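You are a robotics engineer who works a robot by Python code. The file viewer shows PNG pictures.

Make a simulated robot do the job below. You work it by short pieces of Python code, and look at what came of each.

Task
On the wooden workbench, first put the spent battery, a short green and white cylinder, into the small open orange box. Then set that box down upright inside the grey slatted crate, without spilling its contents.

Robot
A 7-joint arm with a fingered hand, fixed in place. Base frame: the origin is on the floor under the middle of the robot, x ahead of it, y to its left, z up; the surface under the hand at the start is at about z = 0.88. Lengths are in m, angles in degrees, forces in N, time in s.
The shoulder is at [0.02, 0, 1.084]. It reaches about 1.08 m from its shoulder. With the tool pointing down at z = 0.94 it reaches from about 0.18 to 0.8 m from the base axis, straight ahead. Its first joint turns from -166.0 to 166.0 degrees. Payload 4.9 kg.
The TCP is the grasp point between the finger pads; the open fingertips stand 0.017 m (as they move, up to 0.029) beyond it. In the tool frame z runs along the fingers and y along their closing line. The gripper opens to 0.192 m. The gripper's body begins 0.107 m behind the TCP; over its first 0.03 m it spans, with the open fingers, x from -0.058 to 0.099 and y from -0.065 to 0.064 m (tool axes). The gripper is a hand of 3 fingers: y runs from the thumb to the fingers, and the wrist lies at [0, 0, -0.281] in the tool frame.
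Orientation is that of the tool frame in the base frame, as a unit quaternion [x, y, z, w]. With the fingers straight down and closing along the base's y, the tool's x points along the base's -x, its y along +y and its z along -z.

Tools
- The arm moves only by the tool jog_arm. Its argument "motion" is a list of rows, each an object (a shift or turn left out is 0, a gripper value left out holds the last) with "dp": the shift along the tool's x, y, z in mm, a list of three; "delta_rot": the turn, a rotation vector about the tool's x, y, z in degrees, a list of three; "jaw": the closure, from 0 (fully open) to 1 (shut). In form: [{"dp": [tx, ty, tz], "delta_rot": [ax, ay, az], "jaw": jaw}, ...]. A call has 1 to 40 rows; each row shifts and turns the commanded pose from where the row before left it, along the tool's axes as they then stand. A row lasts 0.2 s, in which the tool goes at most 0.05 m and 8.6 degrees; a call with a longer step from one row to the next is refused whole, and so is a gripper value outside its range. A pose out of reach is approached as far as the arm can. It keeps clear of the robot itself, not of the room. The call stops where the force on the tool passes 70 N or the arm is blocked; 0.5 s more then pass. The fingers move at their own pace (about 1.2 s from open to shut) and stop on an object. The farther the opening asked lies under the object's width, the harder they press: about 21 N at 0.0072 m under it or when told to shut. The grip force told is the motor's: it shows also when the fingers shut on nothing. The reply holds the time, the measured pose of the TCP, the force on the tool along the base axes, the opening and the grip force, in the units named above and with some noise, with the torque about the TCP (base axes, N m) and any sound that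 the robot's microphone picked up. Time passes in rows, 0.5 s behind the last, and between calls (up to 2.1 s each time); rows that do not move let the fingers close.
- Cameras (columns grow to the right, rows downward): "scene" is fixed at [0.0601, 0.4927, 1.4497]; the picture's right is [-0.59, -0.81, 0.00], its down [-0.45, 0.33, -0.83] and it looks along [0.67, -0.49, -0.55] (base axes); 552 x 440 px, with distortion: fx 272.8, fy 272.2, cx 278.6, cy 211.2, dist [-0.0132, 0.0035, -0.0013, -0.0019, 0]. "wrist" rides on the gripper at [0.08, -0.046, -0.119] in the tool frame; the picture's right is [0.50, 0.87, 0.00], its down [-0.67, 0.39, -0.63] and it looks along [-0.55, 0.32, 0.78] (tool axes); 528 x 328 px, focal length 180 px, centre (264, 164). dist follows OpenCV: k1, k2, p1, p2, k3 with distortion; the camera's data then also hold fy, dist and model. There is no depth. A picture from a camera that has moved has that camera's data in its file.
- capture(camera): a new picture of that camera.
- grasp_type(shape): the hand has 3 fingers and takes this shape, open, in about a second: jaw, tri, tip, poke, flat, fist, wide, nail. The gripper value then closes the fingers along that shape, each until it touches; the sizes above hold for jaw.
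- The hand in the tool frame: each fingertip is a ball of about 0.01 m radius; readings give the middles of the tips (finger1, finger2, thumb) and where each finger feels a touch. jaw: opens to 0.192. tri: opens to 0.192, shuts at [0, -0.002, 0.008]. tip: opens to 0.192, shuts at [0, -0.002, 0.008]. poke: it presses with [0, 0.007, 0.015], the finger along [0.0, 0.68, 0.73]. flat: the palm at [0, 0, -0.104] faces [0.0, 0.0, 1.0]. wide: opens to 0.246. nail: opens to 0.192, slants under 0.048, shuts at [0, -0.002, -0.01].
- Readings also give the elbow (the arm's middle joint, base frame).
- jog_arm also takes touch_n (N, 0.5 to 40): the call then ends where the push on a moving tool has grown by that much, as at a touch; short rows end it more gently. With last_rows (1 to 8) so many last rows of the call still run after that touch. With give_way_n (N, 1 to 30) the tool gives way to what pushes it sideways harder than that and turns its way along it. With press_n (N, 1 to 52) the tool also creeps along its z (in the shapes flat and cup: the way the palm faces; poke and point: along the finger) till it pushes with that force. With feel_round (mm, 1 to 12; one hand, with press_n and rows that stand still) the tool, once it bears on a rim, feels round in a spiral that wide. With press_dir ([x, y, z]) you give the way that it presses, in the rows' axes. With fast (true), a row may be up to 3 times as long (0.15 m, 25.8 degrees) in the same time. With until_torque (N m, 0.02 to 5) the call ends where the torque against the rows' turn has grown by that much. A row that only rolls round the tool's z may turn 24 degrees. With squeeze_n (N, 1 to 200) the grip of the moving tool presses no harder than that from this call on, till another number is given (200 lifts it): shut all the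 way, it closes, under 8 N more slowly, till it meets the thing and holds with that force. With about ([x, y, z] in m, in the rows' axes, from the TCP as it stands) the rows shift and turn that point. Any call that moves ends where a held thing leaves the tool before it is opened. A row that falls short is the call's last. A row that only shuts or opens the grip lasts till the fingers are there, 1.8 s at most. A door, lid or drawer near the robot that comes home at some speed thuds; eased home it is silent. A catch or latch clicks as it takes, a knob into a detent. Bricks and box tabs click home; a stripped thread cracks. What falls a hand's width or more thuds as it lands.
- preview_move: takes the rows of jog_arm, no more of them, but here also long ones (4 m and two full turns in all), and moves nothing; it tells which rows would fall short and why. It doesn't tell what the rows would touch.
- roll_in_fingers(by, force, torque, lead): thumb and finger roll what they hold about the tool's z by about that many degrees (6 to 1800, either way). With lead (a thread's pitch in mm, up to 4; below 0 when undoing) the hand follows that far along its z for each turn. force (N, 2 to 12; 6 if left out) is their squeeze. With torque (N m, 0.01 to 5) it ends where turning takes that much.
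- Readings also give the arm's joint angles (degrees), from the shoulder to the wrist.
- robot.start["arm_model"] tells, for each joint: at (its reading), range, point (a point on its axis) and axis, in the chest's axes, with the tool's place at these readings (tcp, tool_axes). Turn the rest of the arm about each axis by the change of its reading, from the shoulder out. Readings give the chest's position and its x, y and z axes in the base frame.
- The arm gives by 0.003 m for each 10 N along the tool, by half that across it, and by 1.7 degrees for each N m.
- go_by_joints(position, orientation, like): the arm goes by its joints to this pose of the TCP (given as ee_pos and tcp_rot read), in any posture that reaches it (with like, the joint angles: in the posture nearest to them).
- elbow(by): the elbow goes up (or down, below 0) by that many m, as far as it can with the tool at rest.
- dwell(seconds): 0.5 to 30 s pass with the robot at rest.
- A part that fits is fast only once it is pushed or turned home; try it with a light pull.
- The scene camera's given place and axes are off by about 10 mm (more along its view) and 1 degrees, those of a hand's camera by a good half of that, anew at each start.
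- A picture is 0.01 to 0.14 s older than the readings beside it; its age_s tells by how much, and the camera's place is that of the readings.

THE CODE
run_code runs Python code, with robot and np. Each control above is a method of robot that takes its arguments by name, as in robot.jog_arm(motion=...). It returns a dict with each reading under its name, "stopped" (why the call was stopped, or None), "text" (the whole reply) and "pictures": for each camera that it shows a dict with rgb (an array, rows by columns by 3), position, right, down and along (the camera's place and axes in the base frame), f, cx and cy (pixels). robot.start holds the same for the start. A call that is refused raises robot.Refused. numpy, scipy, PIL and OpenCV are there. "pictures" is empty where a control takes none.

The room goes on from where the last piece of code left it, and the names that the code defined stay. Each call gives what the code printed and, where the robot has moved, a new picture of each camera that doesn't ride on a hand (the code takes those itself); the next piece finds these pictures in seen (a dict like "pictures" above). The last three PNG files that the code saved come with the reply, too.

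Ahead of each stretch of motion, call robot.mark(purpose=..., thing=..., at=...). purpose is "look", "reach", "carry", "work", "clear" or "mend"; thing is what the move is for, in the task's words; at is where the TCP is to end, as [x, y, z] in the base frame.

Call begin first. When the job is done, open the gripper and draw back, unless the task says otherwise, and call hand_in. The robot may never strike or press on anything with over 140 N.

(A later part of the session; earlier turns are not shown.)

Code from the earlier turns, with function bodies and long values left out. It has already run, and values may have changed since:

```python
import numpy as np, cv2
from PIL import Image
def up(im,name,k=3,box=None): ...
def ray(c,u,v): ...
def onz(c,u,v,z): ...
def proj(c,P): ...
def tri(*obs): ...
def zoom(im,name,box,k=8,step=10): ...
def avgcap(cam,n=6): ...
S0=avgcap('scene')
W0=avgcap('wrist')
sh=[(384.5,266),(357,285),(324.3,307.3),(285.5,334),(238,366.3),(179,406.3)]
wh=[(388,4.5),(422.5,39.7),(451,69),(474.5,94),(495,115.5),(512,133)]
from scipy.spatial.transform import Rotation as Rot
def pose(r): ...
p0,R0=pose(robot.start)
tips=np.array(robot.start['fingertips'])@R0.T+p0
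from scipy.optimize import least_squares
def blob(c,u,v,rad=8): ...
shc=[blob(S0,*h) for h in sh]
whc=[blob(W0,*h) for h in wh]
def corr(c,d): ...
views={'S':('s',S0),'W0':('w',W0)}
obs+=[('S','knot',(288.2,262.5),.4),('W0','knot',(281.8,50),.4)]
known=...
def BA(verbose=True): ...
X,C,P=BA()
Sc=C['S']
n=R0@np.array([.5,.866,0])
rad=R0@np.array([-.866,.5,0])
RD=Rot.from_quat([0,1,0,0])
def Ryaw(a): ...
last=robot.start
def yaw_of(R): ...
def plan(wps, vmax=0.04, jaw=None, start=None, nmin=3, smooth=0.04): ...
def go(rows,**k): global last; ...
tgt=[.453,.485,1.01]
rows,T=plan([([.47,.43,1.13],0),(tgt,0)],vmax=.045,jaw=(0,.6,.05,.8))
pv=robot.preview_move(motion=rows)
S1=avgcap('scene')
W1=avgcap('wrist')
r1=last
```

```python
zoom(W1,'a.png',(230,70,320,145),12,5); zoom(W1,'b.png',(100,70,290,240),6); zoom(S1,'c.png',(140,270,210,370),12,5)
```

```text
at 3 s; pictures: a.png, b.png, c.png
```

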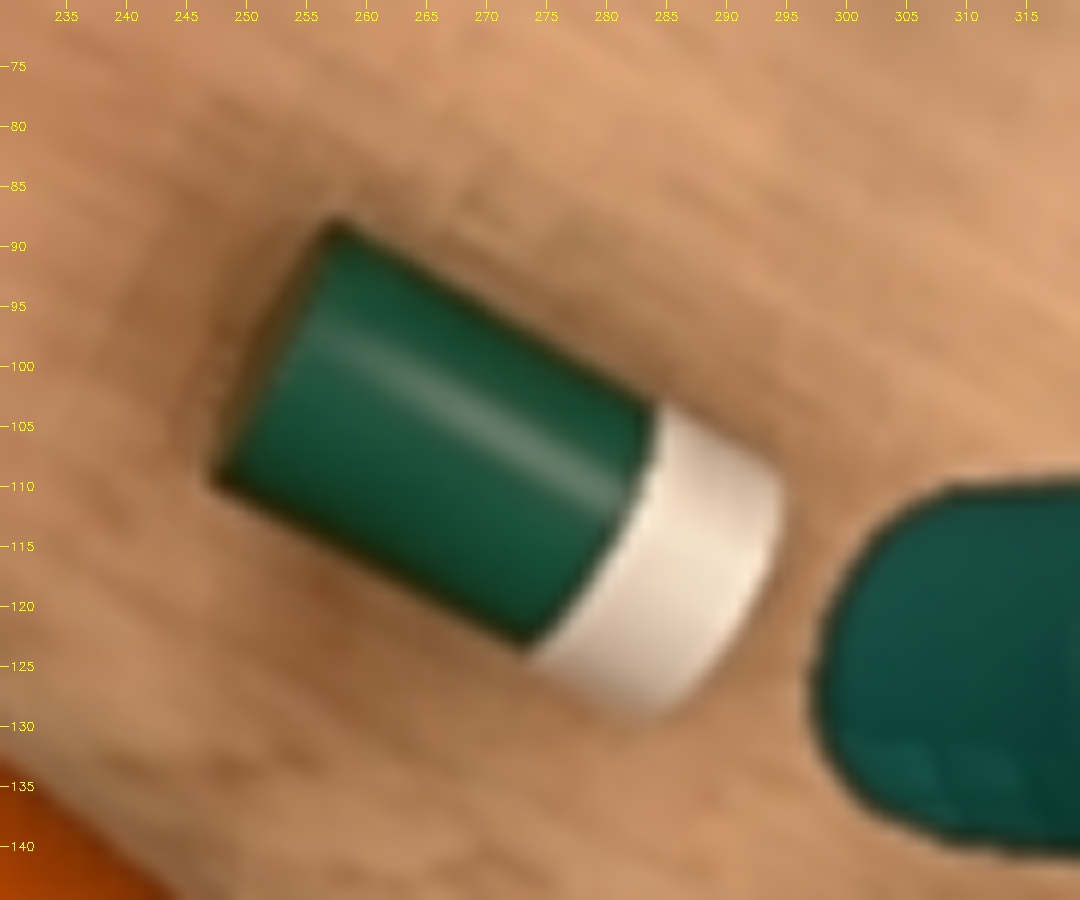

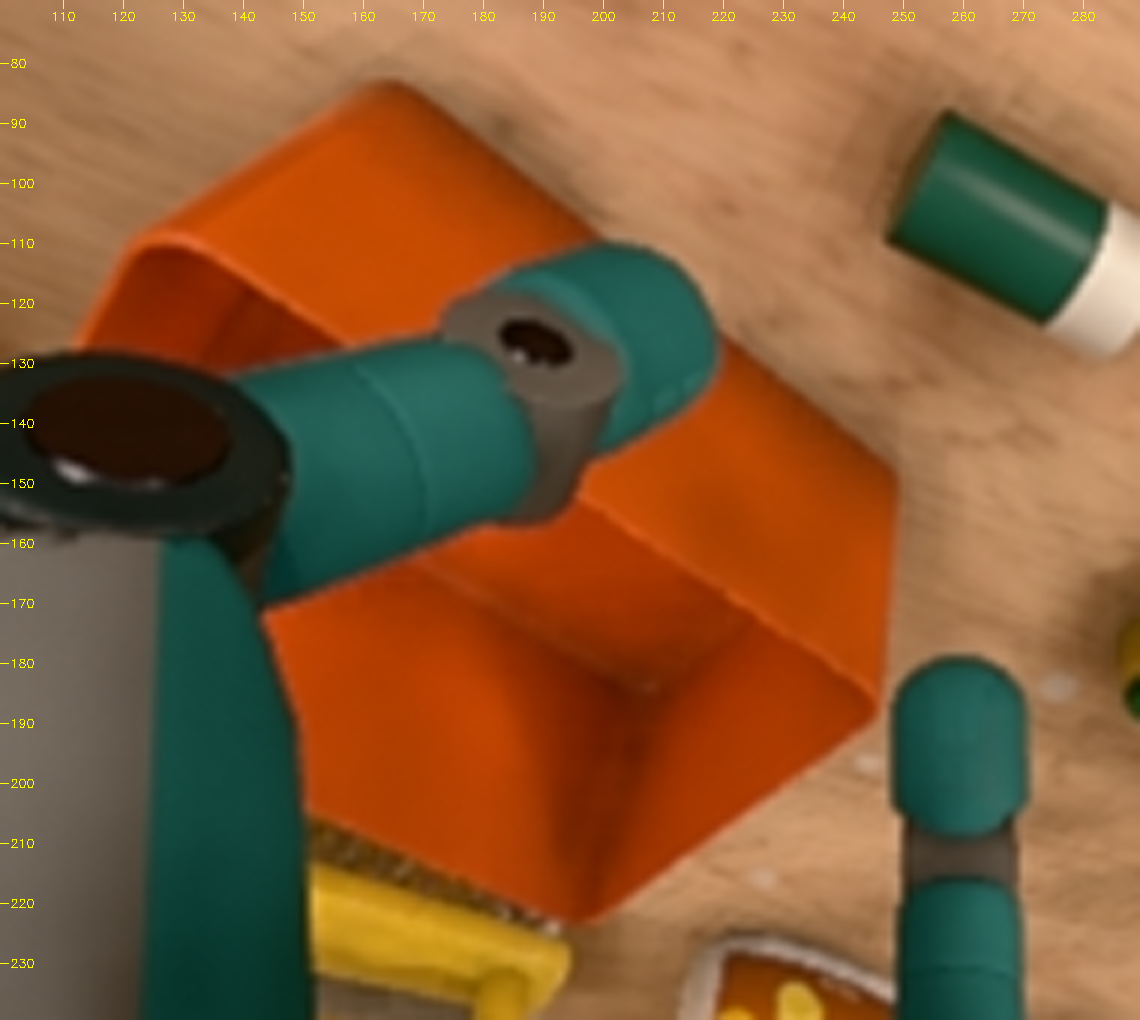

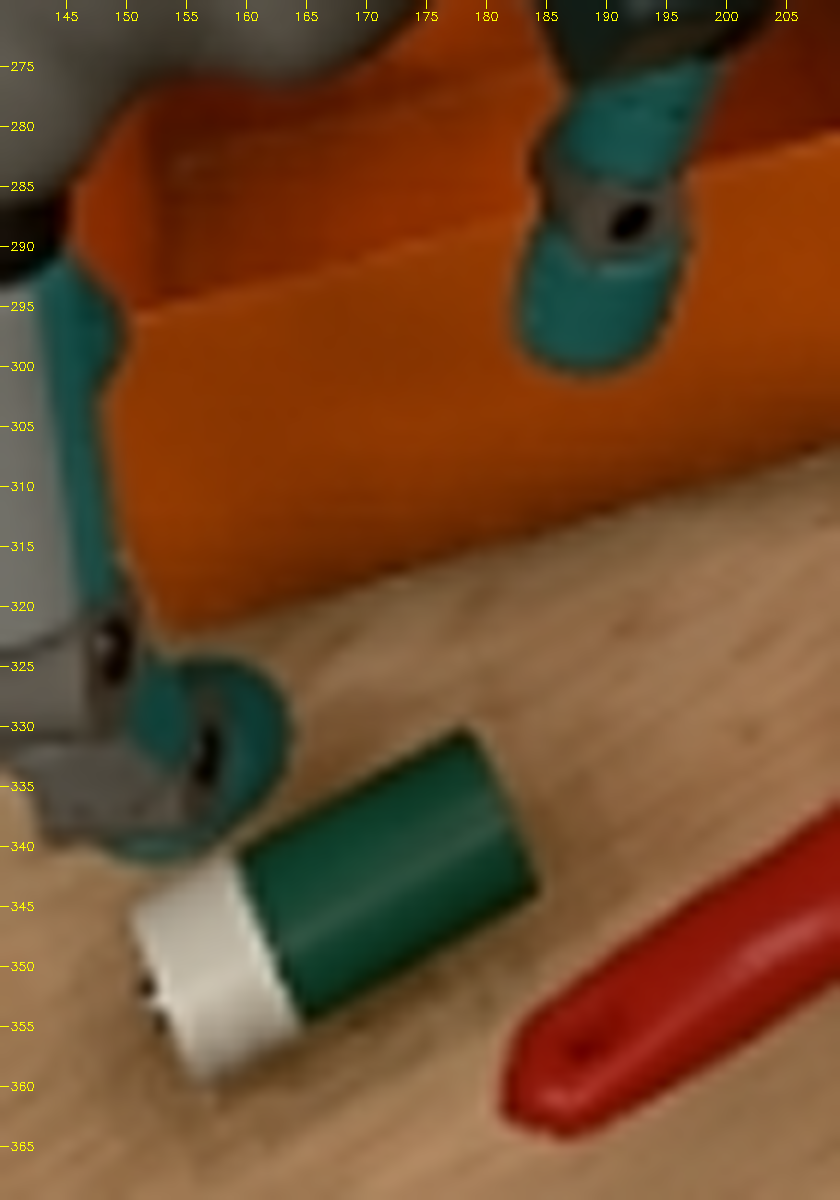

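```python
views['W1']=('w',W1)
for i,h in zip([5,6,7,8,9],[(339,25.7),(404,81.5),(450.5,122),(486,153),(514.5,177)]):
    obs.append(('W1','h%d'%i,blob(W1,*h,rad=12),.4))
obs+=[('W1','bNR',(125,109),1.5),('W1','bFL',(196.5,223.5),1.),('W1','bNL',(246,187.5),1.),('S','bNL',(142,297.3),1.),('W1','bNRb',(164.5,82.5),1.5),('W1','bNLb',(249,149),1.),('S','bNLb',(153.5,322),1.)]
obs+=[('W1','batG',(252.2,98.7),.5),('S','batG',(181.3,336.8),.4),('W1','batM',(279.2,113.3),.5),('S','batM',(161.9,347.8),.4),('W1','batW',(289,119),.7),('S','batW',(153.4,352.7),.5)]
obs+=[('W1','knot2',(275.7,184),.4),('S','knot2',(108.3,326.2),.4),('W1','knot3',(244.2,196.5),.4),('S','knot3',(120.6,299),.4)]
p1,R1=pose(r1); t1=np.array(r1['fingertips'])@R1.T+p1
known+=[('S',t1[2],(188.5,294.8),.6),('S',t1[0],(157,330.7),.7),('W1',t1[1],(259.3,190),.7),('W1',t1[2],(203.8,125.3),1.),('W1',t1[0],(312.5,125),1.)]
X,C,P=BA()
Sc=C['S'];Wc=C['W1']
print('dia',np.linalg.norm(onz(Wc,257.5,87.7,.897)-onz(Wc,246.8,109.7,.897)))
# joints of the thumb and finger1, from the visible pins (about 0.010 off the finger's plane)
def pin(c,p,R,uv,radial,side,off=.0105):
    rad=R@np.array(radial); n=R@np.array(side)
    o,r=ray(c,*uv); q=o+r*((p+n*off-o)@n)/(r@n)-p; return q@rad,q@R[:,2]
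for nm,c,p,R,uv in [('open knuckle',C['W0'],p0,R0,(95.5,140.5)),('open j2',C['W0'],p0,R0,(112.3,94.3)),('knuckle',Wc,p1,R1,(121,141.5)),('j2',Wc,p1,R1,(188.7,126.7))]:
    print(nm,pin(c,p,R,uv,[0,-1,0],[1,0,0]))
for nm,c,p,R,uv in [('open knuckle',C['W0'],p0,R0,(413.5,138.5)),('knuckle',Wc,p1,R1,(384,141.5)),('j2',Wc,p1,R1,(335.5,117.3))]:
    print(nm,pin(c,p,R,uv,[.866,.5,0],[.5,-.866,0]))
```

```text
cost 16.261403063549697 scene [-0.0086  0.0074  0.0007 -0.0022  0.0065  0.0005] wrist [ 0.0019  0.0025 -0.0023 -0.0044  0.0072  0.0066] holes [ 0.3352 -0.0804  0.0002  0.1202  0.8763]
bFL [0.6565 0.4776 0.9652]
bFR [0.6164 0.3274 0.9665]
bNL [0.5402 0.5108 0.9644]
bNLb [0.5374 0.5087 0.878 ]
bNR [0.4953 0.3625 0.9688]
bNRb [0.4962 0.3619 0.8796]
batG [0.452  0.471  0.8956]
batM [0.4505 0.5121 0.8977]
batW [0.4511 0.5292 0.8963]
brush [0.3686 0.4859 0.9452]
cFL [0.8398 0.2166 1.042 ]
cNL [0.5552 0.2356 1.0406]
knot [0.5091 0.1369 0.8763]
knot2 [0.5886 0.5956 0.8763]
knot3 [0.6548 0.5569 0.8762]
[ 0.  -0.7 -0.5 -0.2 -0.2 -0.  -0.4  0.2 -0.3  0.4  0.6  0.2  0.  -0.4
 -0.3 -0.2 -0.4  0.7  0.3 -0.4  0.4 -0.1 -0.3  0.3 -1.1 -0.3 -0.1 -0.5
 -0.3 -0.2 -0.  -0.3  0.4  0.4  0.   0.7 -0.5  0.2 -0.  -0.1  0.1  0.1
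  0.   0.2  0.4  0.2  0.1  0.3  0.1  0.2  0.   0.2 -0.   0.3 -0.1  0.
 -0.1 -0.5 -0.1  0.   0.2  0.1  0.   0.2 -0.4  0.5 -0.1 -0.2  0.   0.1
 -0.1  0.1  0.1  0.2 -0.3 -0.1  0.   0.2  0.3  0.2 -0.  -0.  -0.1 -0.
 -0.1 -0.3 -0.4 -0.1 -0.1 -0.3 -0.3 -0.1  0.1  0.4  0.3  0.2  0.4  0.5
  0.6 -0.  -0.1 -0.7  1.6  0.1  0.6 -0.1  1.   0.1 -0.2  0.6 -0.2 -1.2
  0.6 -4.1  0.7  0.1 -2.9  1.4 -1.2  1.1  0.1 -0.2  0.5  0.   0.5  0.6
 -0.6 -0.5  0.9  0.8 -0.9  0.  -0.  -0.1]
dia 0.032469778825762775
open knuckle (np.float64(0.08473354016033677), np.float64(-0.05524302988315899))
open j2 (np.float64(0.0991850897972828), np.float64(-0.018416182453138585))
knuckle (np.float64(0.07560250639241578), np.float64(-0.05183640539192445))
j2 (np.float64(0.055393550943321414), np.float64(-0.01868194483114247))
open knuckle (np.float64(0.08460152165793189), np.float64(-0.05527105070975269))
knuckle (np.float64(0.07454626679177596), np.float64(-0.05241941656566589))
j2 (np.float64(0.06402537447561957), np.float64(-0.01546446581427824))
at 3 s; pictures: none, as the robot has not moved
```

```python
cur=robot.capture(camera='wrist'); print(cur.get('ee_pos'),cur['pictures']['wrist']['position'],W1['position'])
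st=cur if 'ee_pos' in cur else last
tgt=[.4513,.4916,.902]
rows,T=plan([([.4515,.491,.96],0),(tgt,0)],vmax=.025,start=st)
rows+=[{},{'jaw':1.0}]
robot.mark(purpose='reach',thing='spent battery',at=tgt)
go(rows,squeeze_n=12)
W2=avgcap('wrist'); S2=avgcap('scene'); r2=last
up(W2,'a.png',3); zoom(S2,'b.png',(100,240,240,390),7)
```

```text
None [0.3735 0.439  1.1298] [0.3735 0.439  1.1298]
clock: 8.3
ee_pos: [0.4513, 0.4939, 0.901]
tcp_rot: [0.0, 1.0, 0.0, 0.0]
ft_force: [-1.2, -0.2, -0.2]
mean force: [-0.04, 0.07, 0.12]
moment: [-0.01, 0.0, -0.02]
width: 0.0406
grip_force: 12.5
shape: jaw
fingertips: [[0.0268, 0.0157, 0.0059], [-0.0188, 0.01, 0.0055], [0.0003, -0.0271, 0.0059]]
touch: [[0.0208, 0.0171, 0.0063], [-0.0121, 0.0104, 0.006], [0.0002, -0.02, 0.0065]]
joint angles: [-54.9, 37.5, 3.1, 76.3, 0.0, 63.0, -35.1]
elbow: [0.1638, 0.2106, 1.3385]
joints allow a turn about the tool's z of: [200.0, -130.0]
chest position: [0.0007, 0.0007, 1.0838]
chest axes: [[1.0, -0.0004, -0.0001], [0.0004, 1.0, -0.0001], [0.0001, 0.0001, 1.0]]
at 8 s; pictures: scene, a.png, b.png
```

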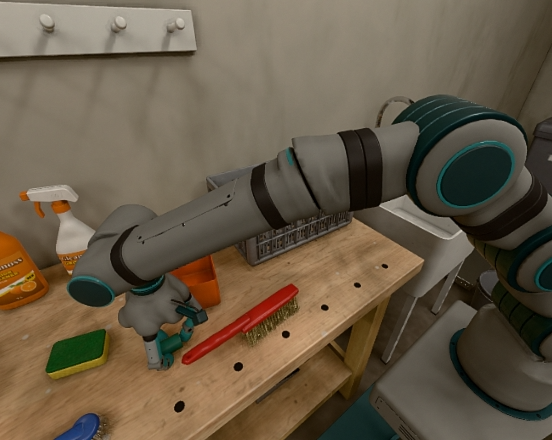

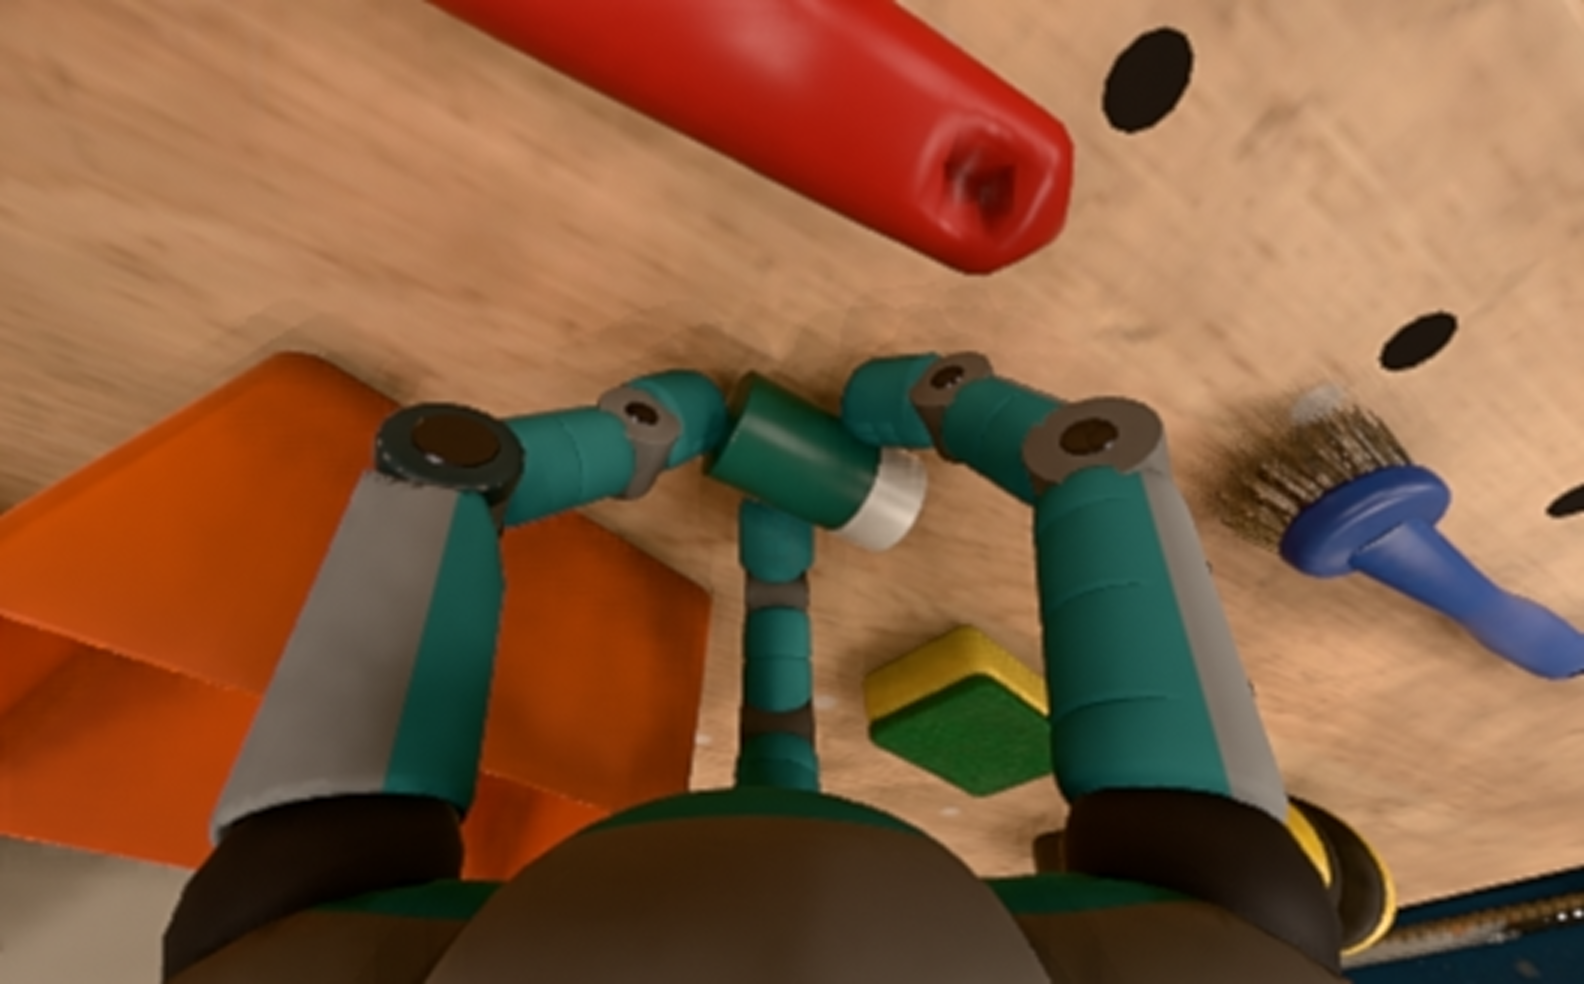

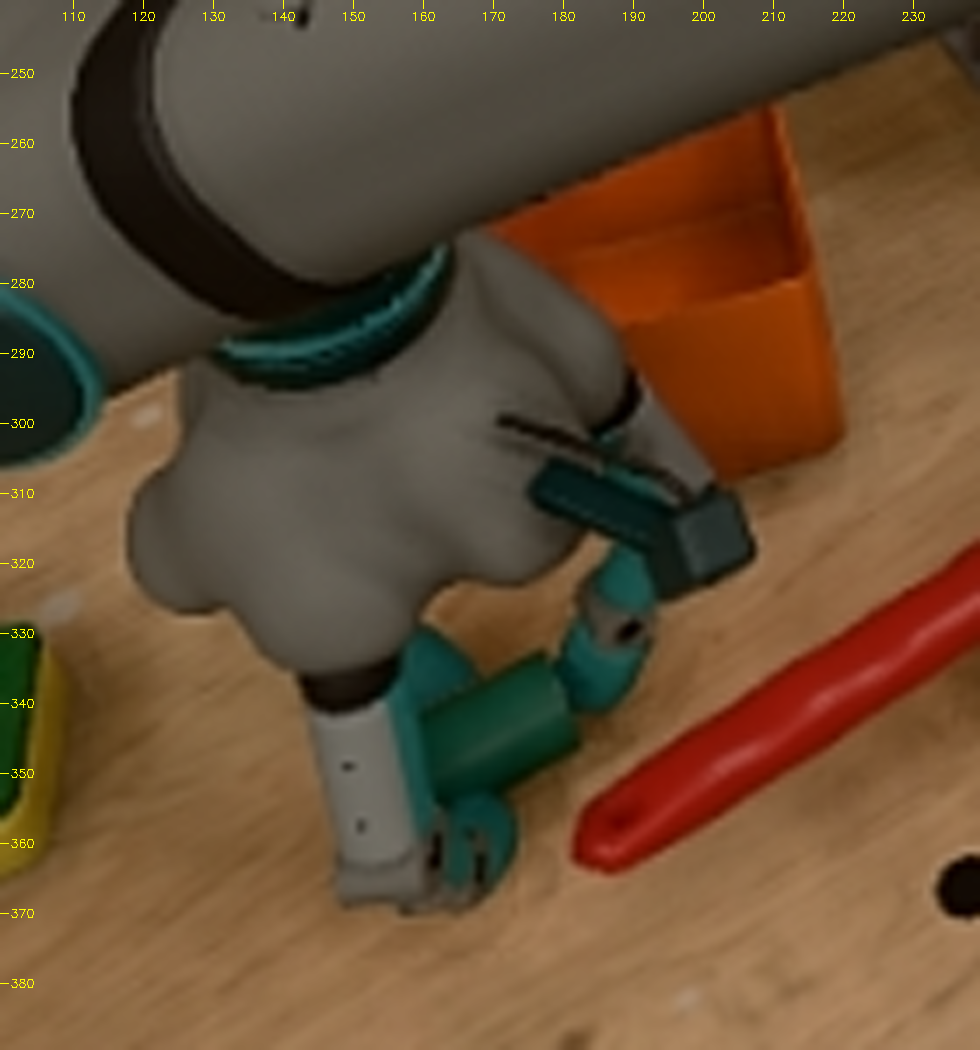

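```python
def tcp_from(c):
    Rc=np.stack([c['right'],c['down'],c['along']],1); Rc0=np.stack([W0['right'],W0['down'],W0['along']],1)
    R=Rc@Rc0.T@R0
    return np.array(c['position'])-R@(R0.T@(np.array(W0['position'])-p0)),R
p1,R1=tcp_from(W1); p2,R2=tcp_from(W2); print(p1,p2)
t1=np.array(r1['fingertips'])@R1.T+p1; t2=np.array(r2['fingertips'])@R2.T+p2
known=known[:4]+[('S',t1[2],(188.5,294.8),.6),('S',t1[0],(157,330.7),.7),('W1',t1[1],(259.3,190),.7),('W1',t1[2],(203.8,125.3),1.),('W1',t1[0],(312.5,125),1.),('S',t2[2],(184.8,336),.6)]
views['W2']=('w',W2)
obs+=[('W2','h5',blob(W2,382,26,24),.5),('W2','h6',blob(W2,472.5,113.5,18),.5),('W2','bNRb',(98,117),2.),('W2','bNLb',(236.5,198),1.),('W2','knot2',(274.7,233.7),.5),('W2','knot3',(234.3,245.8),.5)]
X,C,P=BA()
Wc=C['W2']
print('thumb knuckle',pin(Wc,p2,R2,(151,146),[0,-1,0],[1,0,0]),'j2',pin(Wc,p2,R2,(213.3,137.3),[0,-1,0],[1,0,0],.009))
print('f1 knuckle',pin(Wc,p2,R2,(362,145.3),[.866,.5,0],[.5,-.866,0]),'j2',pin(Wc,p2,R2,(315.5,125),[.866,.5,0],[.5,-.866,0],.009))
print('thumb knuckle outer',pin(Wc,p2,R2,(125,146),[0,-1,0],[1,0,0]))
# box edges by colour in the scene and wrist pictures
def draw(c,polys,name,box,k=6):
    a=c['rgb'][box[1]:box[3],box[0]:box[2]]
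    b=cv2.resize(np.ascontiguousarray(a),None,fx=k,fy=k,interpolation=cv2.INTER_CUBIC)
    for Pl in polys:
        uv=(proj(c,np.array(Pl))-box[:2]+.5)*k
        cv2.polylines(b,[np.round(uv).astype(np.int32)],True,(0,255,255),1)
    Image.fromarray(b).save(name)
def rect(cx,cy,yaw,w,l,z):
    R=Rot.from_euler('z',yaw,degrees=True).as_matrix()
    return [R@np.array([a*w/2,b*l/2,0])+[cx,cy,z] for a,b in [(-1,-1),(1,-1),(1,1),(-1,1)]]
zt=np.mean([P[k][2] for k in ['bNR','bFR','bFL','bNL']])
edges={'S':[((150,258.0),'F'),((200,246.2),'F'),((150,295.9),'N'),((208,280.6),'N'),((143,266),'L'),((141.7,290),'L'),((209.8,252),'R'),((215,272),'R')],
 'W1':[((140,115),'N'),((200,154.5),'N'),((240,183),'N'),((205,219),'L'),((240,193.2),'L'),((155,205),'F'),((190,221.5),'F'),((118,116),'R'),((113,125),'R')]}
cc=np.mean([P[k] for k in ['bNR','bFR','bFL','bNL']],0); print(cc)
def f(x):
    R=Rot.from_euler('z',x[2],degrees=True).as_matrix(); r=[]
    for v,L in edges.items():
        for uv,e in L:
            q=R.T@(onz(C[v],*uv,x[5])-[x[0],x[1],0])
            r.append({'N':q[0]+x[3]/2,'F':q[0]-x[3]/2,'R':q[1]+x[4]/2,'L':q[1]-x[4]/2}[e])
    return np.r_[r,(x[5]-zt)*.3]
s=least_squares(f,[cc[0],cc[1],-16,.127,.158,zt]); B=s.x; print(B,s.fun)
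pl=[rect(*B),rect(*B[:5],X[16])]
draw(C['S'],pl,'a.png',(120,230,240,340),8); draw(C['W1'],pl,'b.png',(60,70,270,240),5); draw(C['W2'],pl,'c.png',(0,100,270,328),4)
```

```text
[0.4542 0.4843 1.0117] [0.4518 0.4949 0.9025]
cost 27.69046897108635 scene [-0.01    0.0074 -0.0001 -0.0023  0.0066  0.0018] wrist [ 0.0025  0.0037 -0.0017 -0.0036  0.0083  0.0088] holes [ 0.3347 -0.0776  0.0004  0.12    0.8777]
bFL [0.6569 0.4789 0.9654]
bFR [0.6167 0.3289 0.9671]
bNL [0.5416 0.5123 0.9639]
bNLb [0.5367 0.5103 0.8797]
bNR [0.4955 0.3641 0.9693]
bNRb [0.497  0.3642 0.8795]
batG [0.4523 0.4725 0.8964]
batM [0.451  0.5137 0.8982]
batW [0.4517 0.5308 0.8967]
brush [0.3691 0.4877 0.9462]
cFL [0.8398 0.2178 1.0425]
cNL [0.5555 0.2371 1.0411]
knot [0.509  0.1388 0.8777]
knot2 [0.5882 0.5971 0.8777]
knot3 [0.6539 0.5584 0.8777]
[ 0.2 -1.  -0.5 -0.4 -0.3 -0.2 -0.6  0.1 -0.7  0.3  0.2  0.1  0.4 -0.5
  0.2 -0.3 -0.3  0.7  0.2 -0.6 -0.1 -0.4 -1.1 -0.1 -1.1 -0.2 -0.1 -0.7
 -0.3 -0.2 -0.  -0.3  0.6  0.6 -0.1  0.6 -0.7  0.5 -0.2  0.   0.1  0.
  0.   0.1  0.4  0.2  0.   0.3  0.2  0.2  0.   0.2  0.  -0.1  0.1  0.
  1.3 -0.1  1.1  0.6  0.9  0.6  0.4  0.5 -0.4  0.6 -0.1 -0.1  0.1  0.2
 -0.1  0.2  0.2  0.4  0.1  0.4  0.4  0.4  0.3  0.3  0.1  0.1  0.2  0.
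 -0.  -0.1 -0.1 -0.1 -0.  -0.1 -0.1 -0.   1.   0.9  0.4  0.7  1.2  0.9
  0.8  0.6 -1.6 -0.9 -1.2 -0.7 -0.5 -0.5 -0.3 -0.  -1.3 -0.1 -0.9  0.2
  1.  -0.6  2.5  0.3  1.3 -0.1  0.5 -0.5 -0.3  0.4 -0.2 -1.3  0.9 -3.6
  0.9  0.7 -2.8  1.8 -1.9 -0.3 -1.4  1.1 -0.  -0.2  0.6  0.2  0.6  0.9
 -0.4 -0.5  1.   1.1 -0.6 -0.   0.  -0.1]
thumb knuckle (np.float64(0.06526571567261792), np.float64(-0.04694374928460116)) j2 (np.float64(0.039491892561964746), np.float64(-0.01540652353132372))
f1 knuckle (np.float64(0.06622029813764109), np.float64(-0.04877266742271597)) j2 (np.float64(0.05135941753099681), np.float64(-0.010336201670826533))
thumb knuckle outer (np.float64(0.07353004596978542), np.float64(-0.053026900026928746))
[0.5777 0.421  0.9664]
[  0.5796   0.4202 -15.6208   0.127    0.1604   0.9637] [ 0.0002  0.0022  0.0014  0.0014 -0.0004 -0.      0.0002 -0.0002 -0.0018
 -0.002   0.0009  0.0005 -0.0001 -0.0021 -0.0003  0.0001 -0.     -0.0008]
at 8 s; pictures: a.png, b.png, c.png
```

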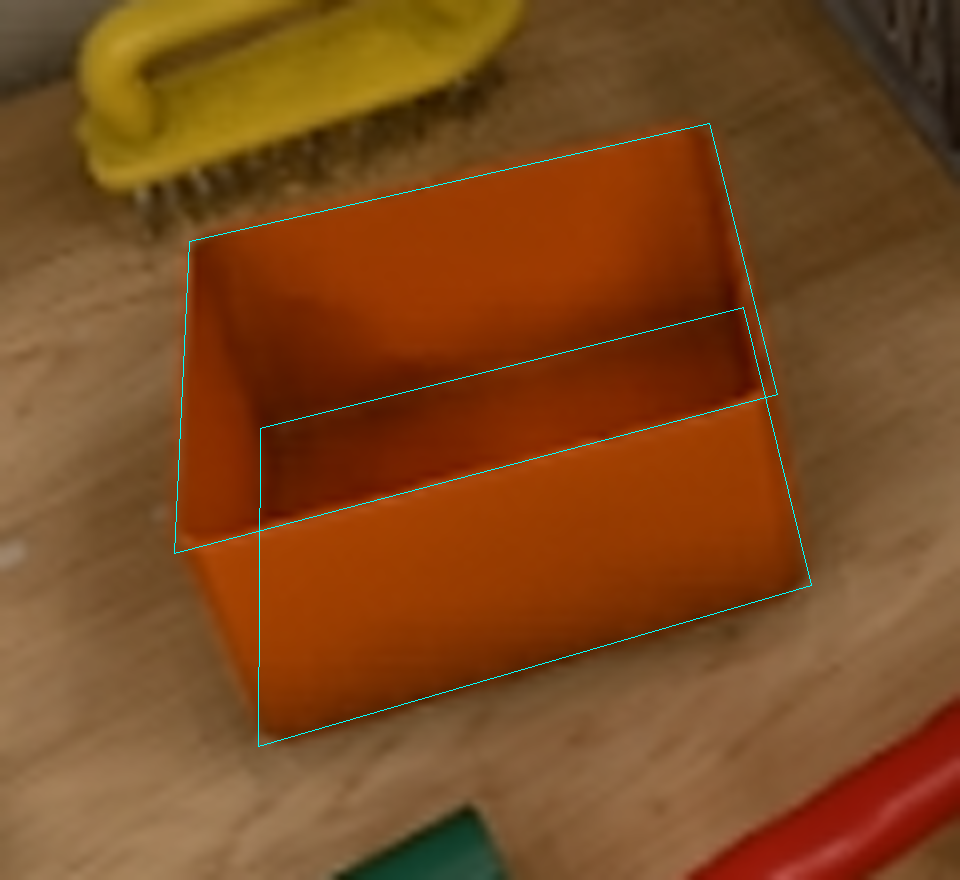

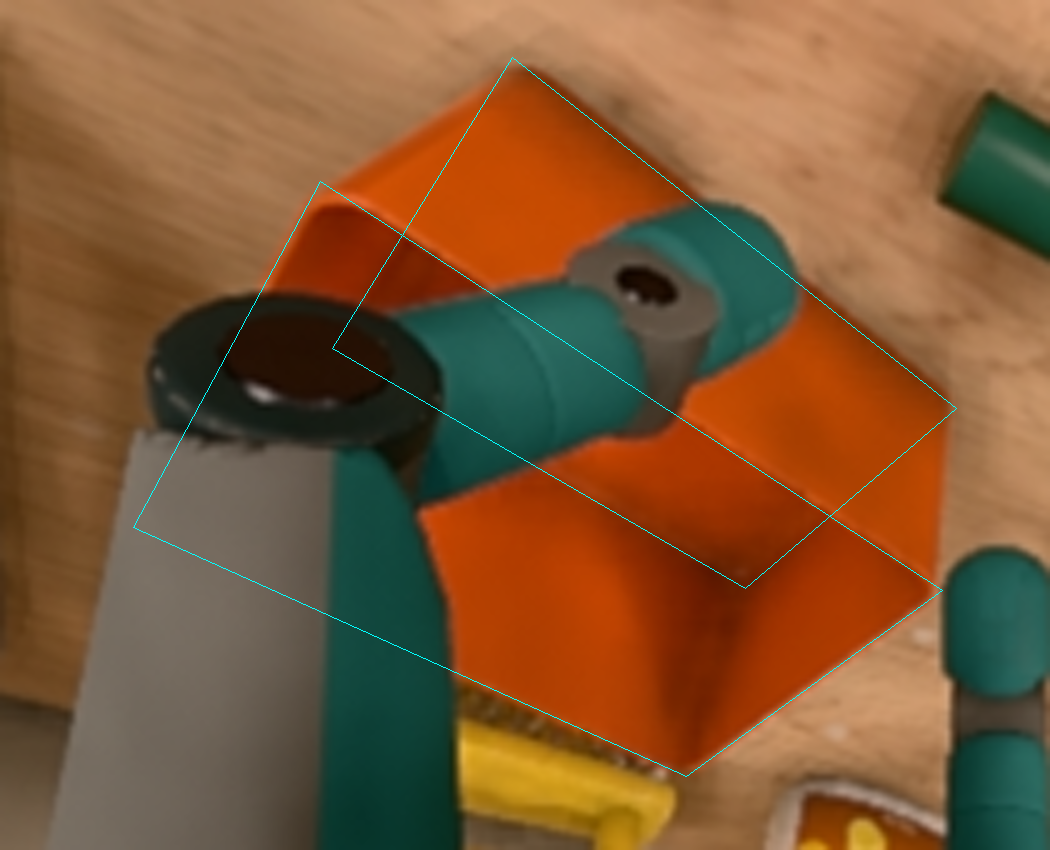

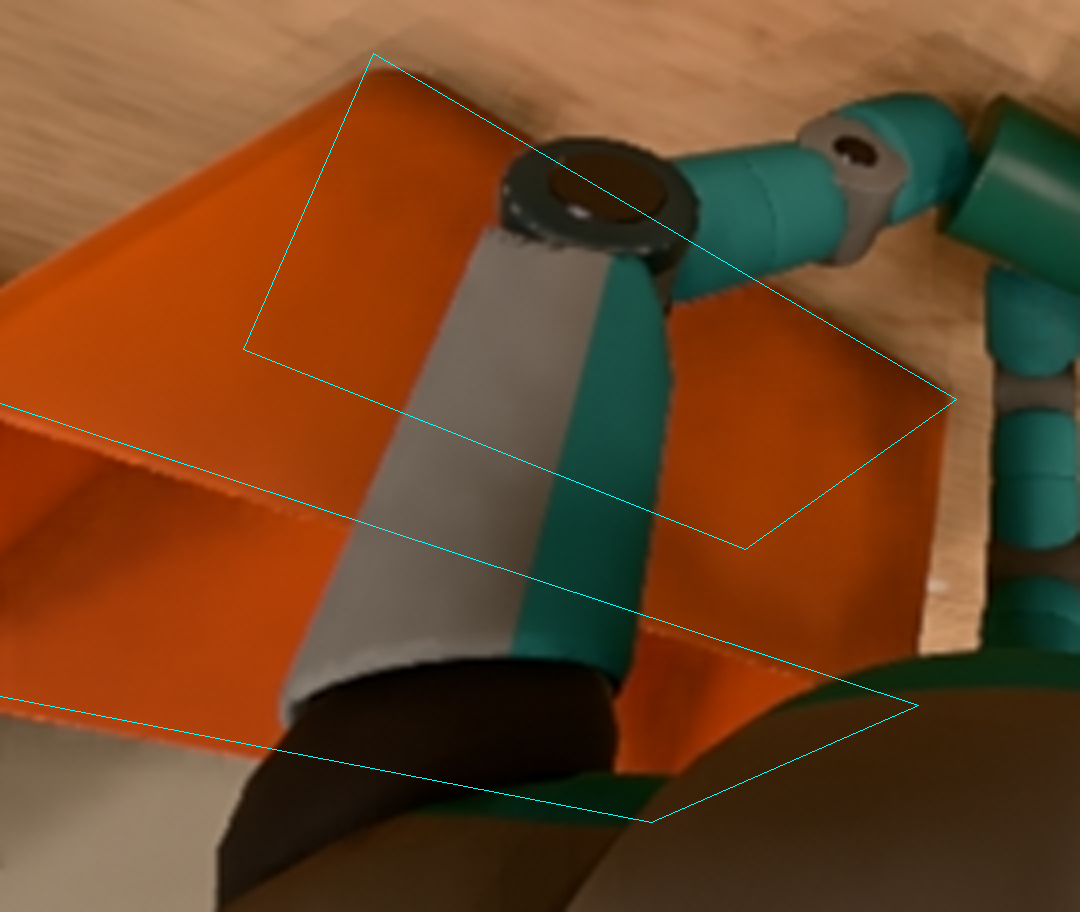

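```python
from scipy.optimize import minimize
E=[np.array([.866,.5,0]),np.array([-.866,.5,0]),np.array([0,-1.,0])]
def handpts(rt):
    pts=[]
    for e,r in zip(E,rt):
        rk=.0655+(r-.028)*.42; n=np.array([-e[1],e[0],0])
        ch=[(.05,-.106,.0125),(rk,-.046,.0115),(r+.013,-.011,.0105),(r,.007,.010)]
        for a,b in zip(ch,ch[1:]):
            for t in np.linspace(0,1,14):
                q=np.array(a)*(1-t)+np.array(b)*t; pts.append(np.r_[e*q[0]+[0,0,q[1]],q[2]])
        for sgn in(-1,1):
            for a in np.linspace(0,2*np.pi,12,endpoint=False): pts.append(np.r_[e*(rk+.0105*np.cos(a))+n*sgn*.0105+[0,0,-.046+.0105*np.sin(a)],0])
    for a in np.linspace(0,2*np.pi,16,endpoint=False): pts.append([.05*np.cos(a),.05*np.sin(a),-.118,.015])
    pts.append([.08,-.046,-.119,.022])
    return np.array(pts)
HP=handpts([.034,.028,.031])
bat=np.array([[.004+.0165*np.cos(a),y,.006+.0165*np.sin(a),0] for y in(-.02,.04) for a in np.linspace(0,2*np.pi,12,endpoint=False)])
bc=np.array([.004,.01,.006])
AP=np.r_[HP,bat]
def Rof(x): return Rot.from_euler('xy',x[4:6],degrees=True).as_matrix()@Ryaw(x[3])
def clear(x):   # box frame, z from rim
    Q=AP[:,:3]@Rof(x).T+x[:3]
    d=np.minimum(.061-abs(Q[:,0]),.0775-abs(Q[:,1]))
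    dist=np.where(Q[:,2]<=0,d,np.where(d>0,np.hypot(d,Q[:,2]),Q[:,2]))
    return np.minimum(dist,Q[:,2]+.09)-AP[:,3]
for tl in (0,15,30):
  for y0 in (-30,30,90,-90,0):
    best=None
    for k in range(6):
        rng=np.random.default_rng(k)
        x0=np.r_[0,0,-.02,y0,rng.uniform(-tl,tl,2)]
        sc=np.array([.01,.01,.01,10,10,10])
        s=minimize(lambda u:100*((Rof(u*sc)@bc)[2]+u[2]*.01),x0/sc,constraints={'type':'ineq','fun':lambda u:100*(clear(u*sc)-.003)},bounds=[(-9,9)]*3+[((y0-25)/10,(y0+25)/10),(-tl/10,tl/10),(-tl/10,tl/10)],method='SLSQP')
        if clear(s.x*sc).min()>.0025 and (best is None or s.fun<best.fun): best=s
    x=best.x*sc; print(tl,y0,x,'drop',round(best.fun/100+.086-.0165,4))
```

```text
0 -30 [ -0.014    0.      -0.0344 -30.3122   0.       0.    ] drop 0.0291
0 30 [ 0.0164  0.     -0.0338 29.6522  0.      0.    ] drop 0.0297
0 90 [-0.0151  0.     -0.034  90.632   0.      0.    ] drop 0.0295
0 -90 [  0.0151   0.      -0.034  -89.368    0.       0.    ] drop 0.0295
0 0 [ -0.0119   0.      -0.0319 -25.       0.       0.    ] drop 0.0316
15 -30 [ -0.0008  -0.0088  -0.0445 -27.6839 -15.     -14.7707] drop 0.017
15 30 [  0.0098  -0.0093  -0.0388  31.9854 -15.       7.3066] drop 0.0244
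15 90 [ -0.001    0.0066  -0.0426  88.3233  13.4583 -15.    ] drop 0.0178
15 -90 [  0.0045  -0.0215  -0.0414 -90.0987 -15.      11.5444] drop 0.0194
15 0 [ -0.0071   0.0095  -0.0386 -25.      15.      -6.3575] drop 0.028
30 -30 [  0.0051  -0.004   -0.0488 -29.5624  -4.8835 -20.1763] drop 0.0147
30 30 [  0.0081  -0.0194  -0.042   29.6296 -26.7925  11.6046] drop 0.021
30 90 [ -0.0005   0.0244  -0.0437  87.7904  24.702  -17.237 ] drop 0.0162
30 -90 [ -0.0052  -0.0015  -0.0462 -89.8732  -3.3953  20.9457] drop 0.0139
30 0 [ -0.0066   0.0147  -0.0392 -25.      17.404   -7.1299] drop 0.0279
at 8 s; pictures: none, as the robot has not moved
```

```python
ang=[-30,0,-20]
s=minimize(lambda u:u[2],[.5,0,-3.],constraints={'type':'ineq','fun':lambda u:100*(clear(np.r_[u[0]*.01,0,u[2]*.01,ang])-.004)},method='SLSQP')
xb=np.r_[s.x[0]*.01,0,s.x[2]*.01,ang]; print(xb,clear(xb).min(),'drop',(Rof(xb)@bc)[2]+xb[2]+.086-.0165)
Rb=Rot.from_euler('z',B[2],degrees=True).as_matrix(); rim=np.array([.579,.420,.967])
pdrop=rim+Rb@xb[:3]; Rdrop=Rb@Rof(xb); print(pdrop)
cmd=[np.array([.4510,.4939,.9007]),Ryaw(0)]
def plan(wps,vmax=.04,jaw=None,nmin=3,smooth=.025,ramp=3.5):
    p,R=cmd
    pts=np.array([np.r_[p,0,0,0]]+[np.r_[w[0],Rot.from_matrix(w[1]@R.T).as_rotvec(degrees=True)] for w in wps])
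    sc=np.array([1,1,1,.005,.005,.005])
    d=np.r_[0,np.cumsum(np.linalg.norm(np.diff(pts,axis=0)*sc,axis=1))]
    s=np.linspace(0,d[-1],600); Q=np.stack([np.interp(s,d,pts[:,i]) for i in range(6)],1)
    k=min(int(smooth/(s[1]-s[0])),200)
    if len(wps)>1 and k>1:
        Ex=np.r_[2*Q[0]-Q[k:0:-1],Q,2*Q[-1]-Q[-2:-k-2:-1]]
        Q=np.stack([np.convolve(Ex[:,i],np.ones(2*k+1)/(2*k+1),'valid') for i in range(6)],1)
    s=np.r_[0,np.cumsum(np.linalg.norm(np.diff(Q,axis=0)*sc,axis=1))]
    n=max(nmin,int(np.ceil(s[-1]/vmax+ramp-.5)))
    v=np.minimum(1,np.minimum(np.arange(1,n+1),np.arange(n,0,-1))/ramp); t=np.cumsum(v)/v.sum()
    T=np.stack([np.interp(t*s[-1],s,Q[:,i]) for i in range(6)],1)
    rows=[];pc,Rc=p,R;poses=[]
    for i,q in enumerate(T):
        Rn=Rot.from_rotvec(q[3:],degrees=True).as_matrix()@R
        row={'dp':[float(x) for x in Rc.T@(q[:3]-pc)*1000],'delta_rot':[float(x) for x in Rot.from_matrix(Rc.T@Rn).as_rotvec(degrees=True)]}
        if jaw is not None: row['jaw']=float(jaw(t[i],q[:3]))
        rows.append(row);pc,Rc=q[:3],Rn;poses.append((pc,Rc))
    return rows,poses
def go(rows,poses=None,**k):
    global last
    last=robot.jog_arm(motion=rows,**k); print(last['text'])
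    if last['stopped'] is None and poses: cmd[:]=poses[-1]
    elif last['stopped'] is not None: cmd[:]=pose(last)
    return last
def slerp(Ra,Rb_,t): return Rot.from_rotvec(t*Rot.from_matrix(Rb_@Ra.T).as_rotvec()).as_matrix()@Ra
above=np.r_[pdrop[:2],1.005]
rows,poses=plan([([.451,.494,.975],Ryaw(0)),([.475,.482,1.025],slerp(Ryaw(0),Rdrop,.25)),([pdrop[0]-.012,pdrop[1]+.006,1.03],slerp(Ryaw(0),Rdrop,.9)),(above,Rdrop)],vmax=.035)
for p,R in poses: print(p,round((AP[:,:3]@R.T+p)[:,2].min()-.01,3))
print(robot.preview_move(motion=rows)['text'])
```

```text
[  0.0053   0.      -0.0444 -30.       0.     -20.    ] 0.003999999999999997 drop 0.019995414273835423
[0.5841 0.4186 0.9226]
[0.451  0.4939 0.9096] 0.877
[0.451  0.4939 0.9273] 0.895
[0.451  0.4939 0.9538] 0.921
[0.4551 0.4919 0.982 ] 0.949
[0.4637 0.4877 1.0014] 0.969
[0.4732 0.4827 1.0185] 0.985
[0.4869 0.475  1.0256] 0.992
[0.5021 0.4659 1.0264] 0.993
[0.5174 0.4569 1.0272] 0.993
[0.5327 0.4479 1.028 ] 0.994
[0.548  0.4388 1.0288] 0.994
[0.5633 0.4298 1.0292] 0.994
[0.5751 0.4232 1.0215] 0.986
[0.5813 0.42   1.0109] 0.975
[0.5841 0.4186 1.005 ] 0.969
every row is in reach
fingertips at the last pose, as now bent (base frame): [[0.579, 0.448, 0.994], [0.605, 0.411, 1.007], [0.568, 0.398, 0.995]]
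at 8 s; pictures: scene
```

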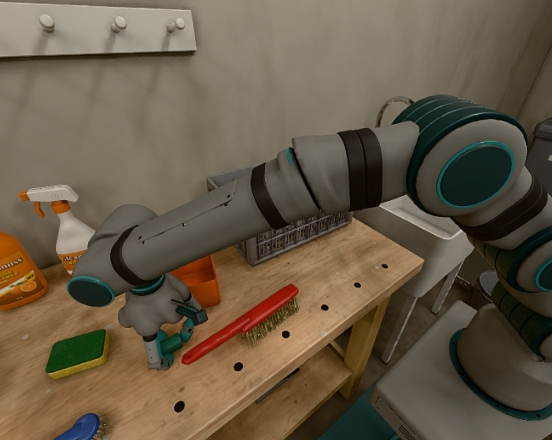

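```python
robot.mark(purpose='carry',thing='spent battery',at=[float(v) for v in pdrop])
go(rows,poses)
W3=avgcap('wrist'); S3=avgcap('scene'); r3=last
W3c=corr(W3,X[6:12]); print(tcp_from(W3)[0])
pl=[rect(.579,.420,B[2],.127,.160,.966),rect(.579,.420,B[2],.122,.155,.881)]
draw(W3c,pl,'a.png',(0,0,528,328),3); draw(corr(S3,X[:6]),pl,'b.png',(100,180,260,340),6)
```

```text
clock: 11.7
ee_pos: [0.586, 0.4177, 1.0048]
tcp_rot: [0.383, 0.908, 0.022, 0.17]
ft_force: [-0.1, -0.4, -1.6]
moment: [0.0, 0.01, 0.0]
width: 0.0405
grip_force: 11.8
shape: jaw
fingertips: [[0.0268, 0.0157, 0.0059], [-0.0191, 0.0111, 0.0057], [0.0004, -0.0258, 0.0056]]
touch: [[0.0204, 0.0154, 0.0066], [-0.0127, 0.0103, 0.0069], [-0.0004, -0.0183, 0.0055]]
joint angles: [-48.8, 31.4, 3.3, 76.8, -20.4, 61.3, 13.2]
elbow: [0.169, 0.1719, 1.364]
joints allow a turn about the tool's z of: [150.0, -180.0]
chest position: [0.0007, 0.0007, 1.0838]
chest axes: [[1.0, -0.0004, -0.0001], [0.0004, 1.0, -0.0001], [0.0001, 0.0001, 1.0]]
[0.5837 0.4173 1.0057]
at 12 s; pictures: scene, a.png, b.png
```

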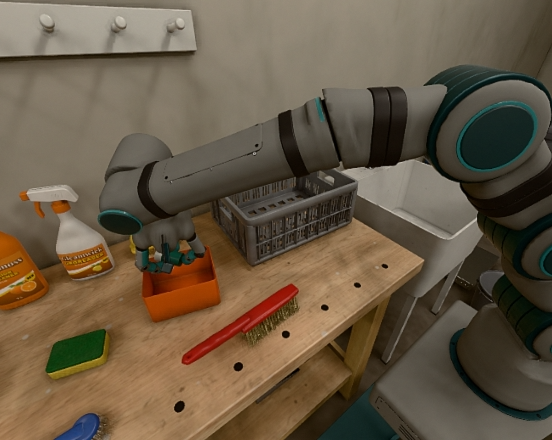

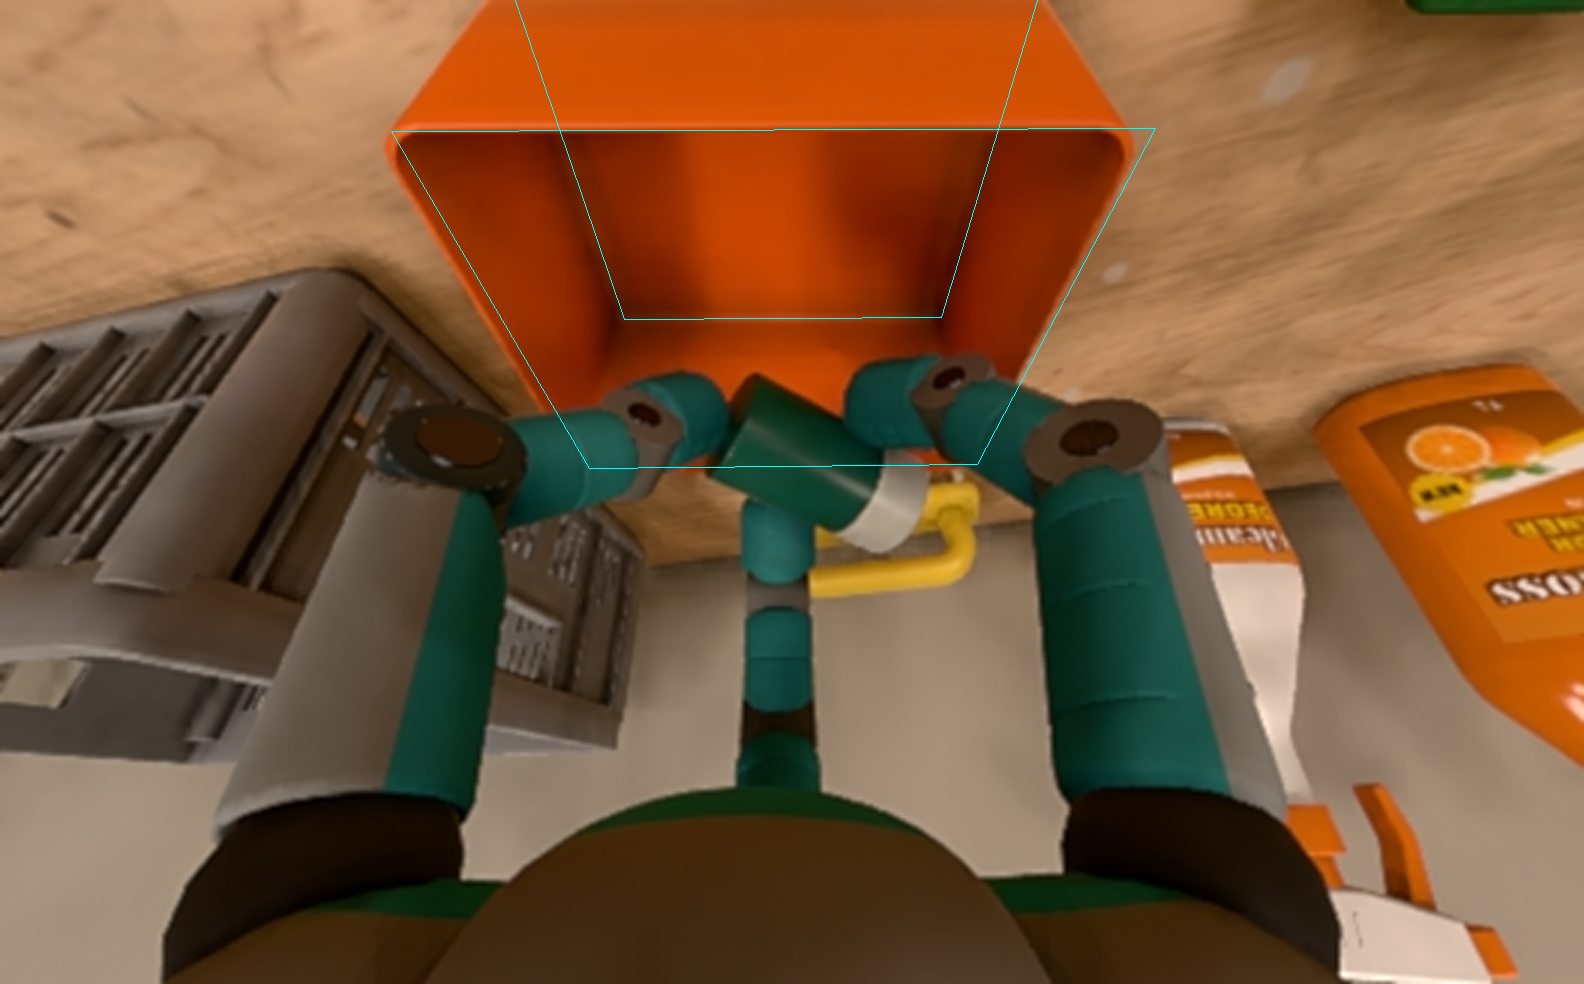

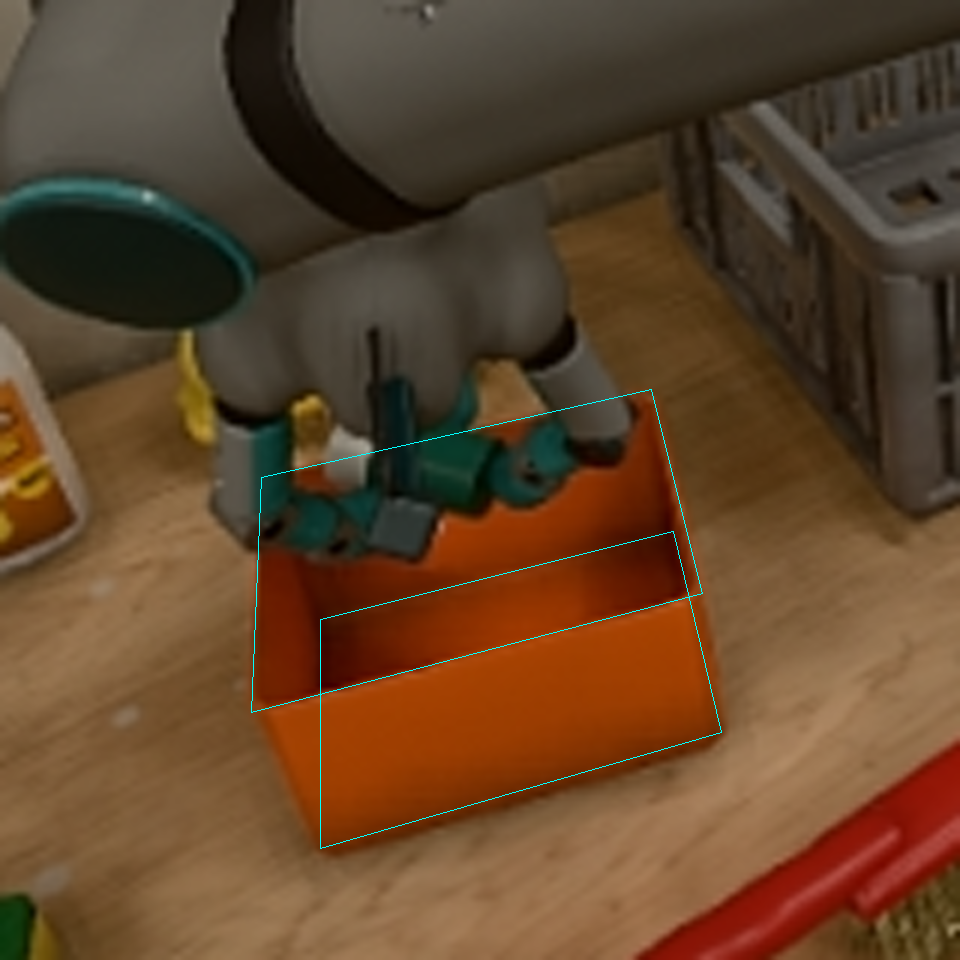

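```python
AP=np.r_[handpts([.034,.034,.034]),bat]
s=minimize(lambda u:u[2],[.5,0,-3.],constraints={'type':'ineq','fun':lambda u:100*(clear(np.r_[u[0]*.01,0,u[2]*.01,ang])-.0025)},method='SLSQP')
xb=np.r_[s.x[0]*.01,0,s.x[2]*.01,ang]; print(xb,clear(xb).min(),'drop',(Rof(xb)@bc)[2]+xb[2]+.086-.0165)
rim=np.array([.5787,.4183,.966]); pdrop=rim+Rb@xb[:3]; print(pdrop)
rows,poses=plan([(np.r_[pdrop[:2],.97],Rdrop),(pdrop,Rdrop)],vmax=.02,ramp=2)
robot.mark(purpose='carry',thing='spent battery',at=[float(v) for v in pdrop])
go(rows,poses,touch_n=3)
W4=avgcap('wrist',3); print(tcp_from(W4)[0])
draw(corr(W4,X[6:12]),pl,'a.png',(0,0,528,328),3); zoom(avgcap('scene'),'b.png',(100,200,260,340),6)
```

```text
[  0.0038   0.      -0.0423 -30.       0.     -20.    ] 0.002500000000000016 drop 0.02211125237695502
[0.5824 0.4173 0.9237]
clock: 15.5
ee_pos: [0.5842, 0.4177, 0.9255]
tcp_rot: [0.381, 0.908, 0.022, 0.171]
ft_force: [-1.0, 0.3, -1.7]
moment: [-0.01, 0.0, -0.01]
width: 0.041
grip_force: 12.2
shape: jaw
fingertips: [[0.0286, 0.0163, 0.0071], [-0.0185, 0.0108, 0.0059], [0.0004, -0.0258, 0.0056]]
touch: [[0.0213, 0.0161, 0.0064], [-0.011, 0.0108, 0.0057], [-0.0004, -0.0195, 0.0057]]
joint angles: [-48.9, 33.2, 7.4, 79.9, -22.5, 53.0, 17.1]
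elbow: [0.1825, 0.1853, 1.3491]
joints allow a turn about the tool's z of: [150.0, -190.0]
chest position: [0.0007, 0.0007, 1.0838]
chest axes: [[1.0, -0.0004, -0.0001], [0.0004, 1.0, -0.0001], [0.0001, 0.0001, 1.0]]
[0.5828 0.4152 0.9266]
at 15 s; pictures: scene, a.png, b.png
```

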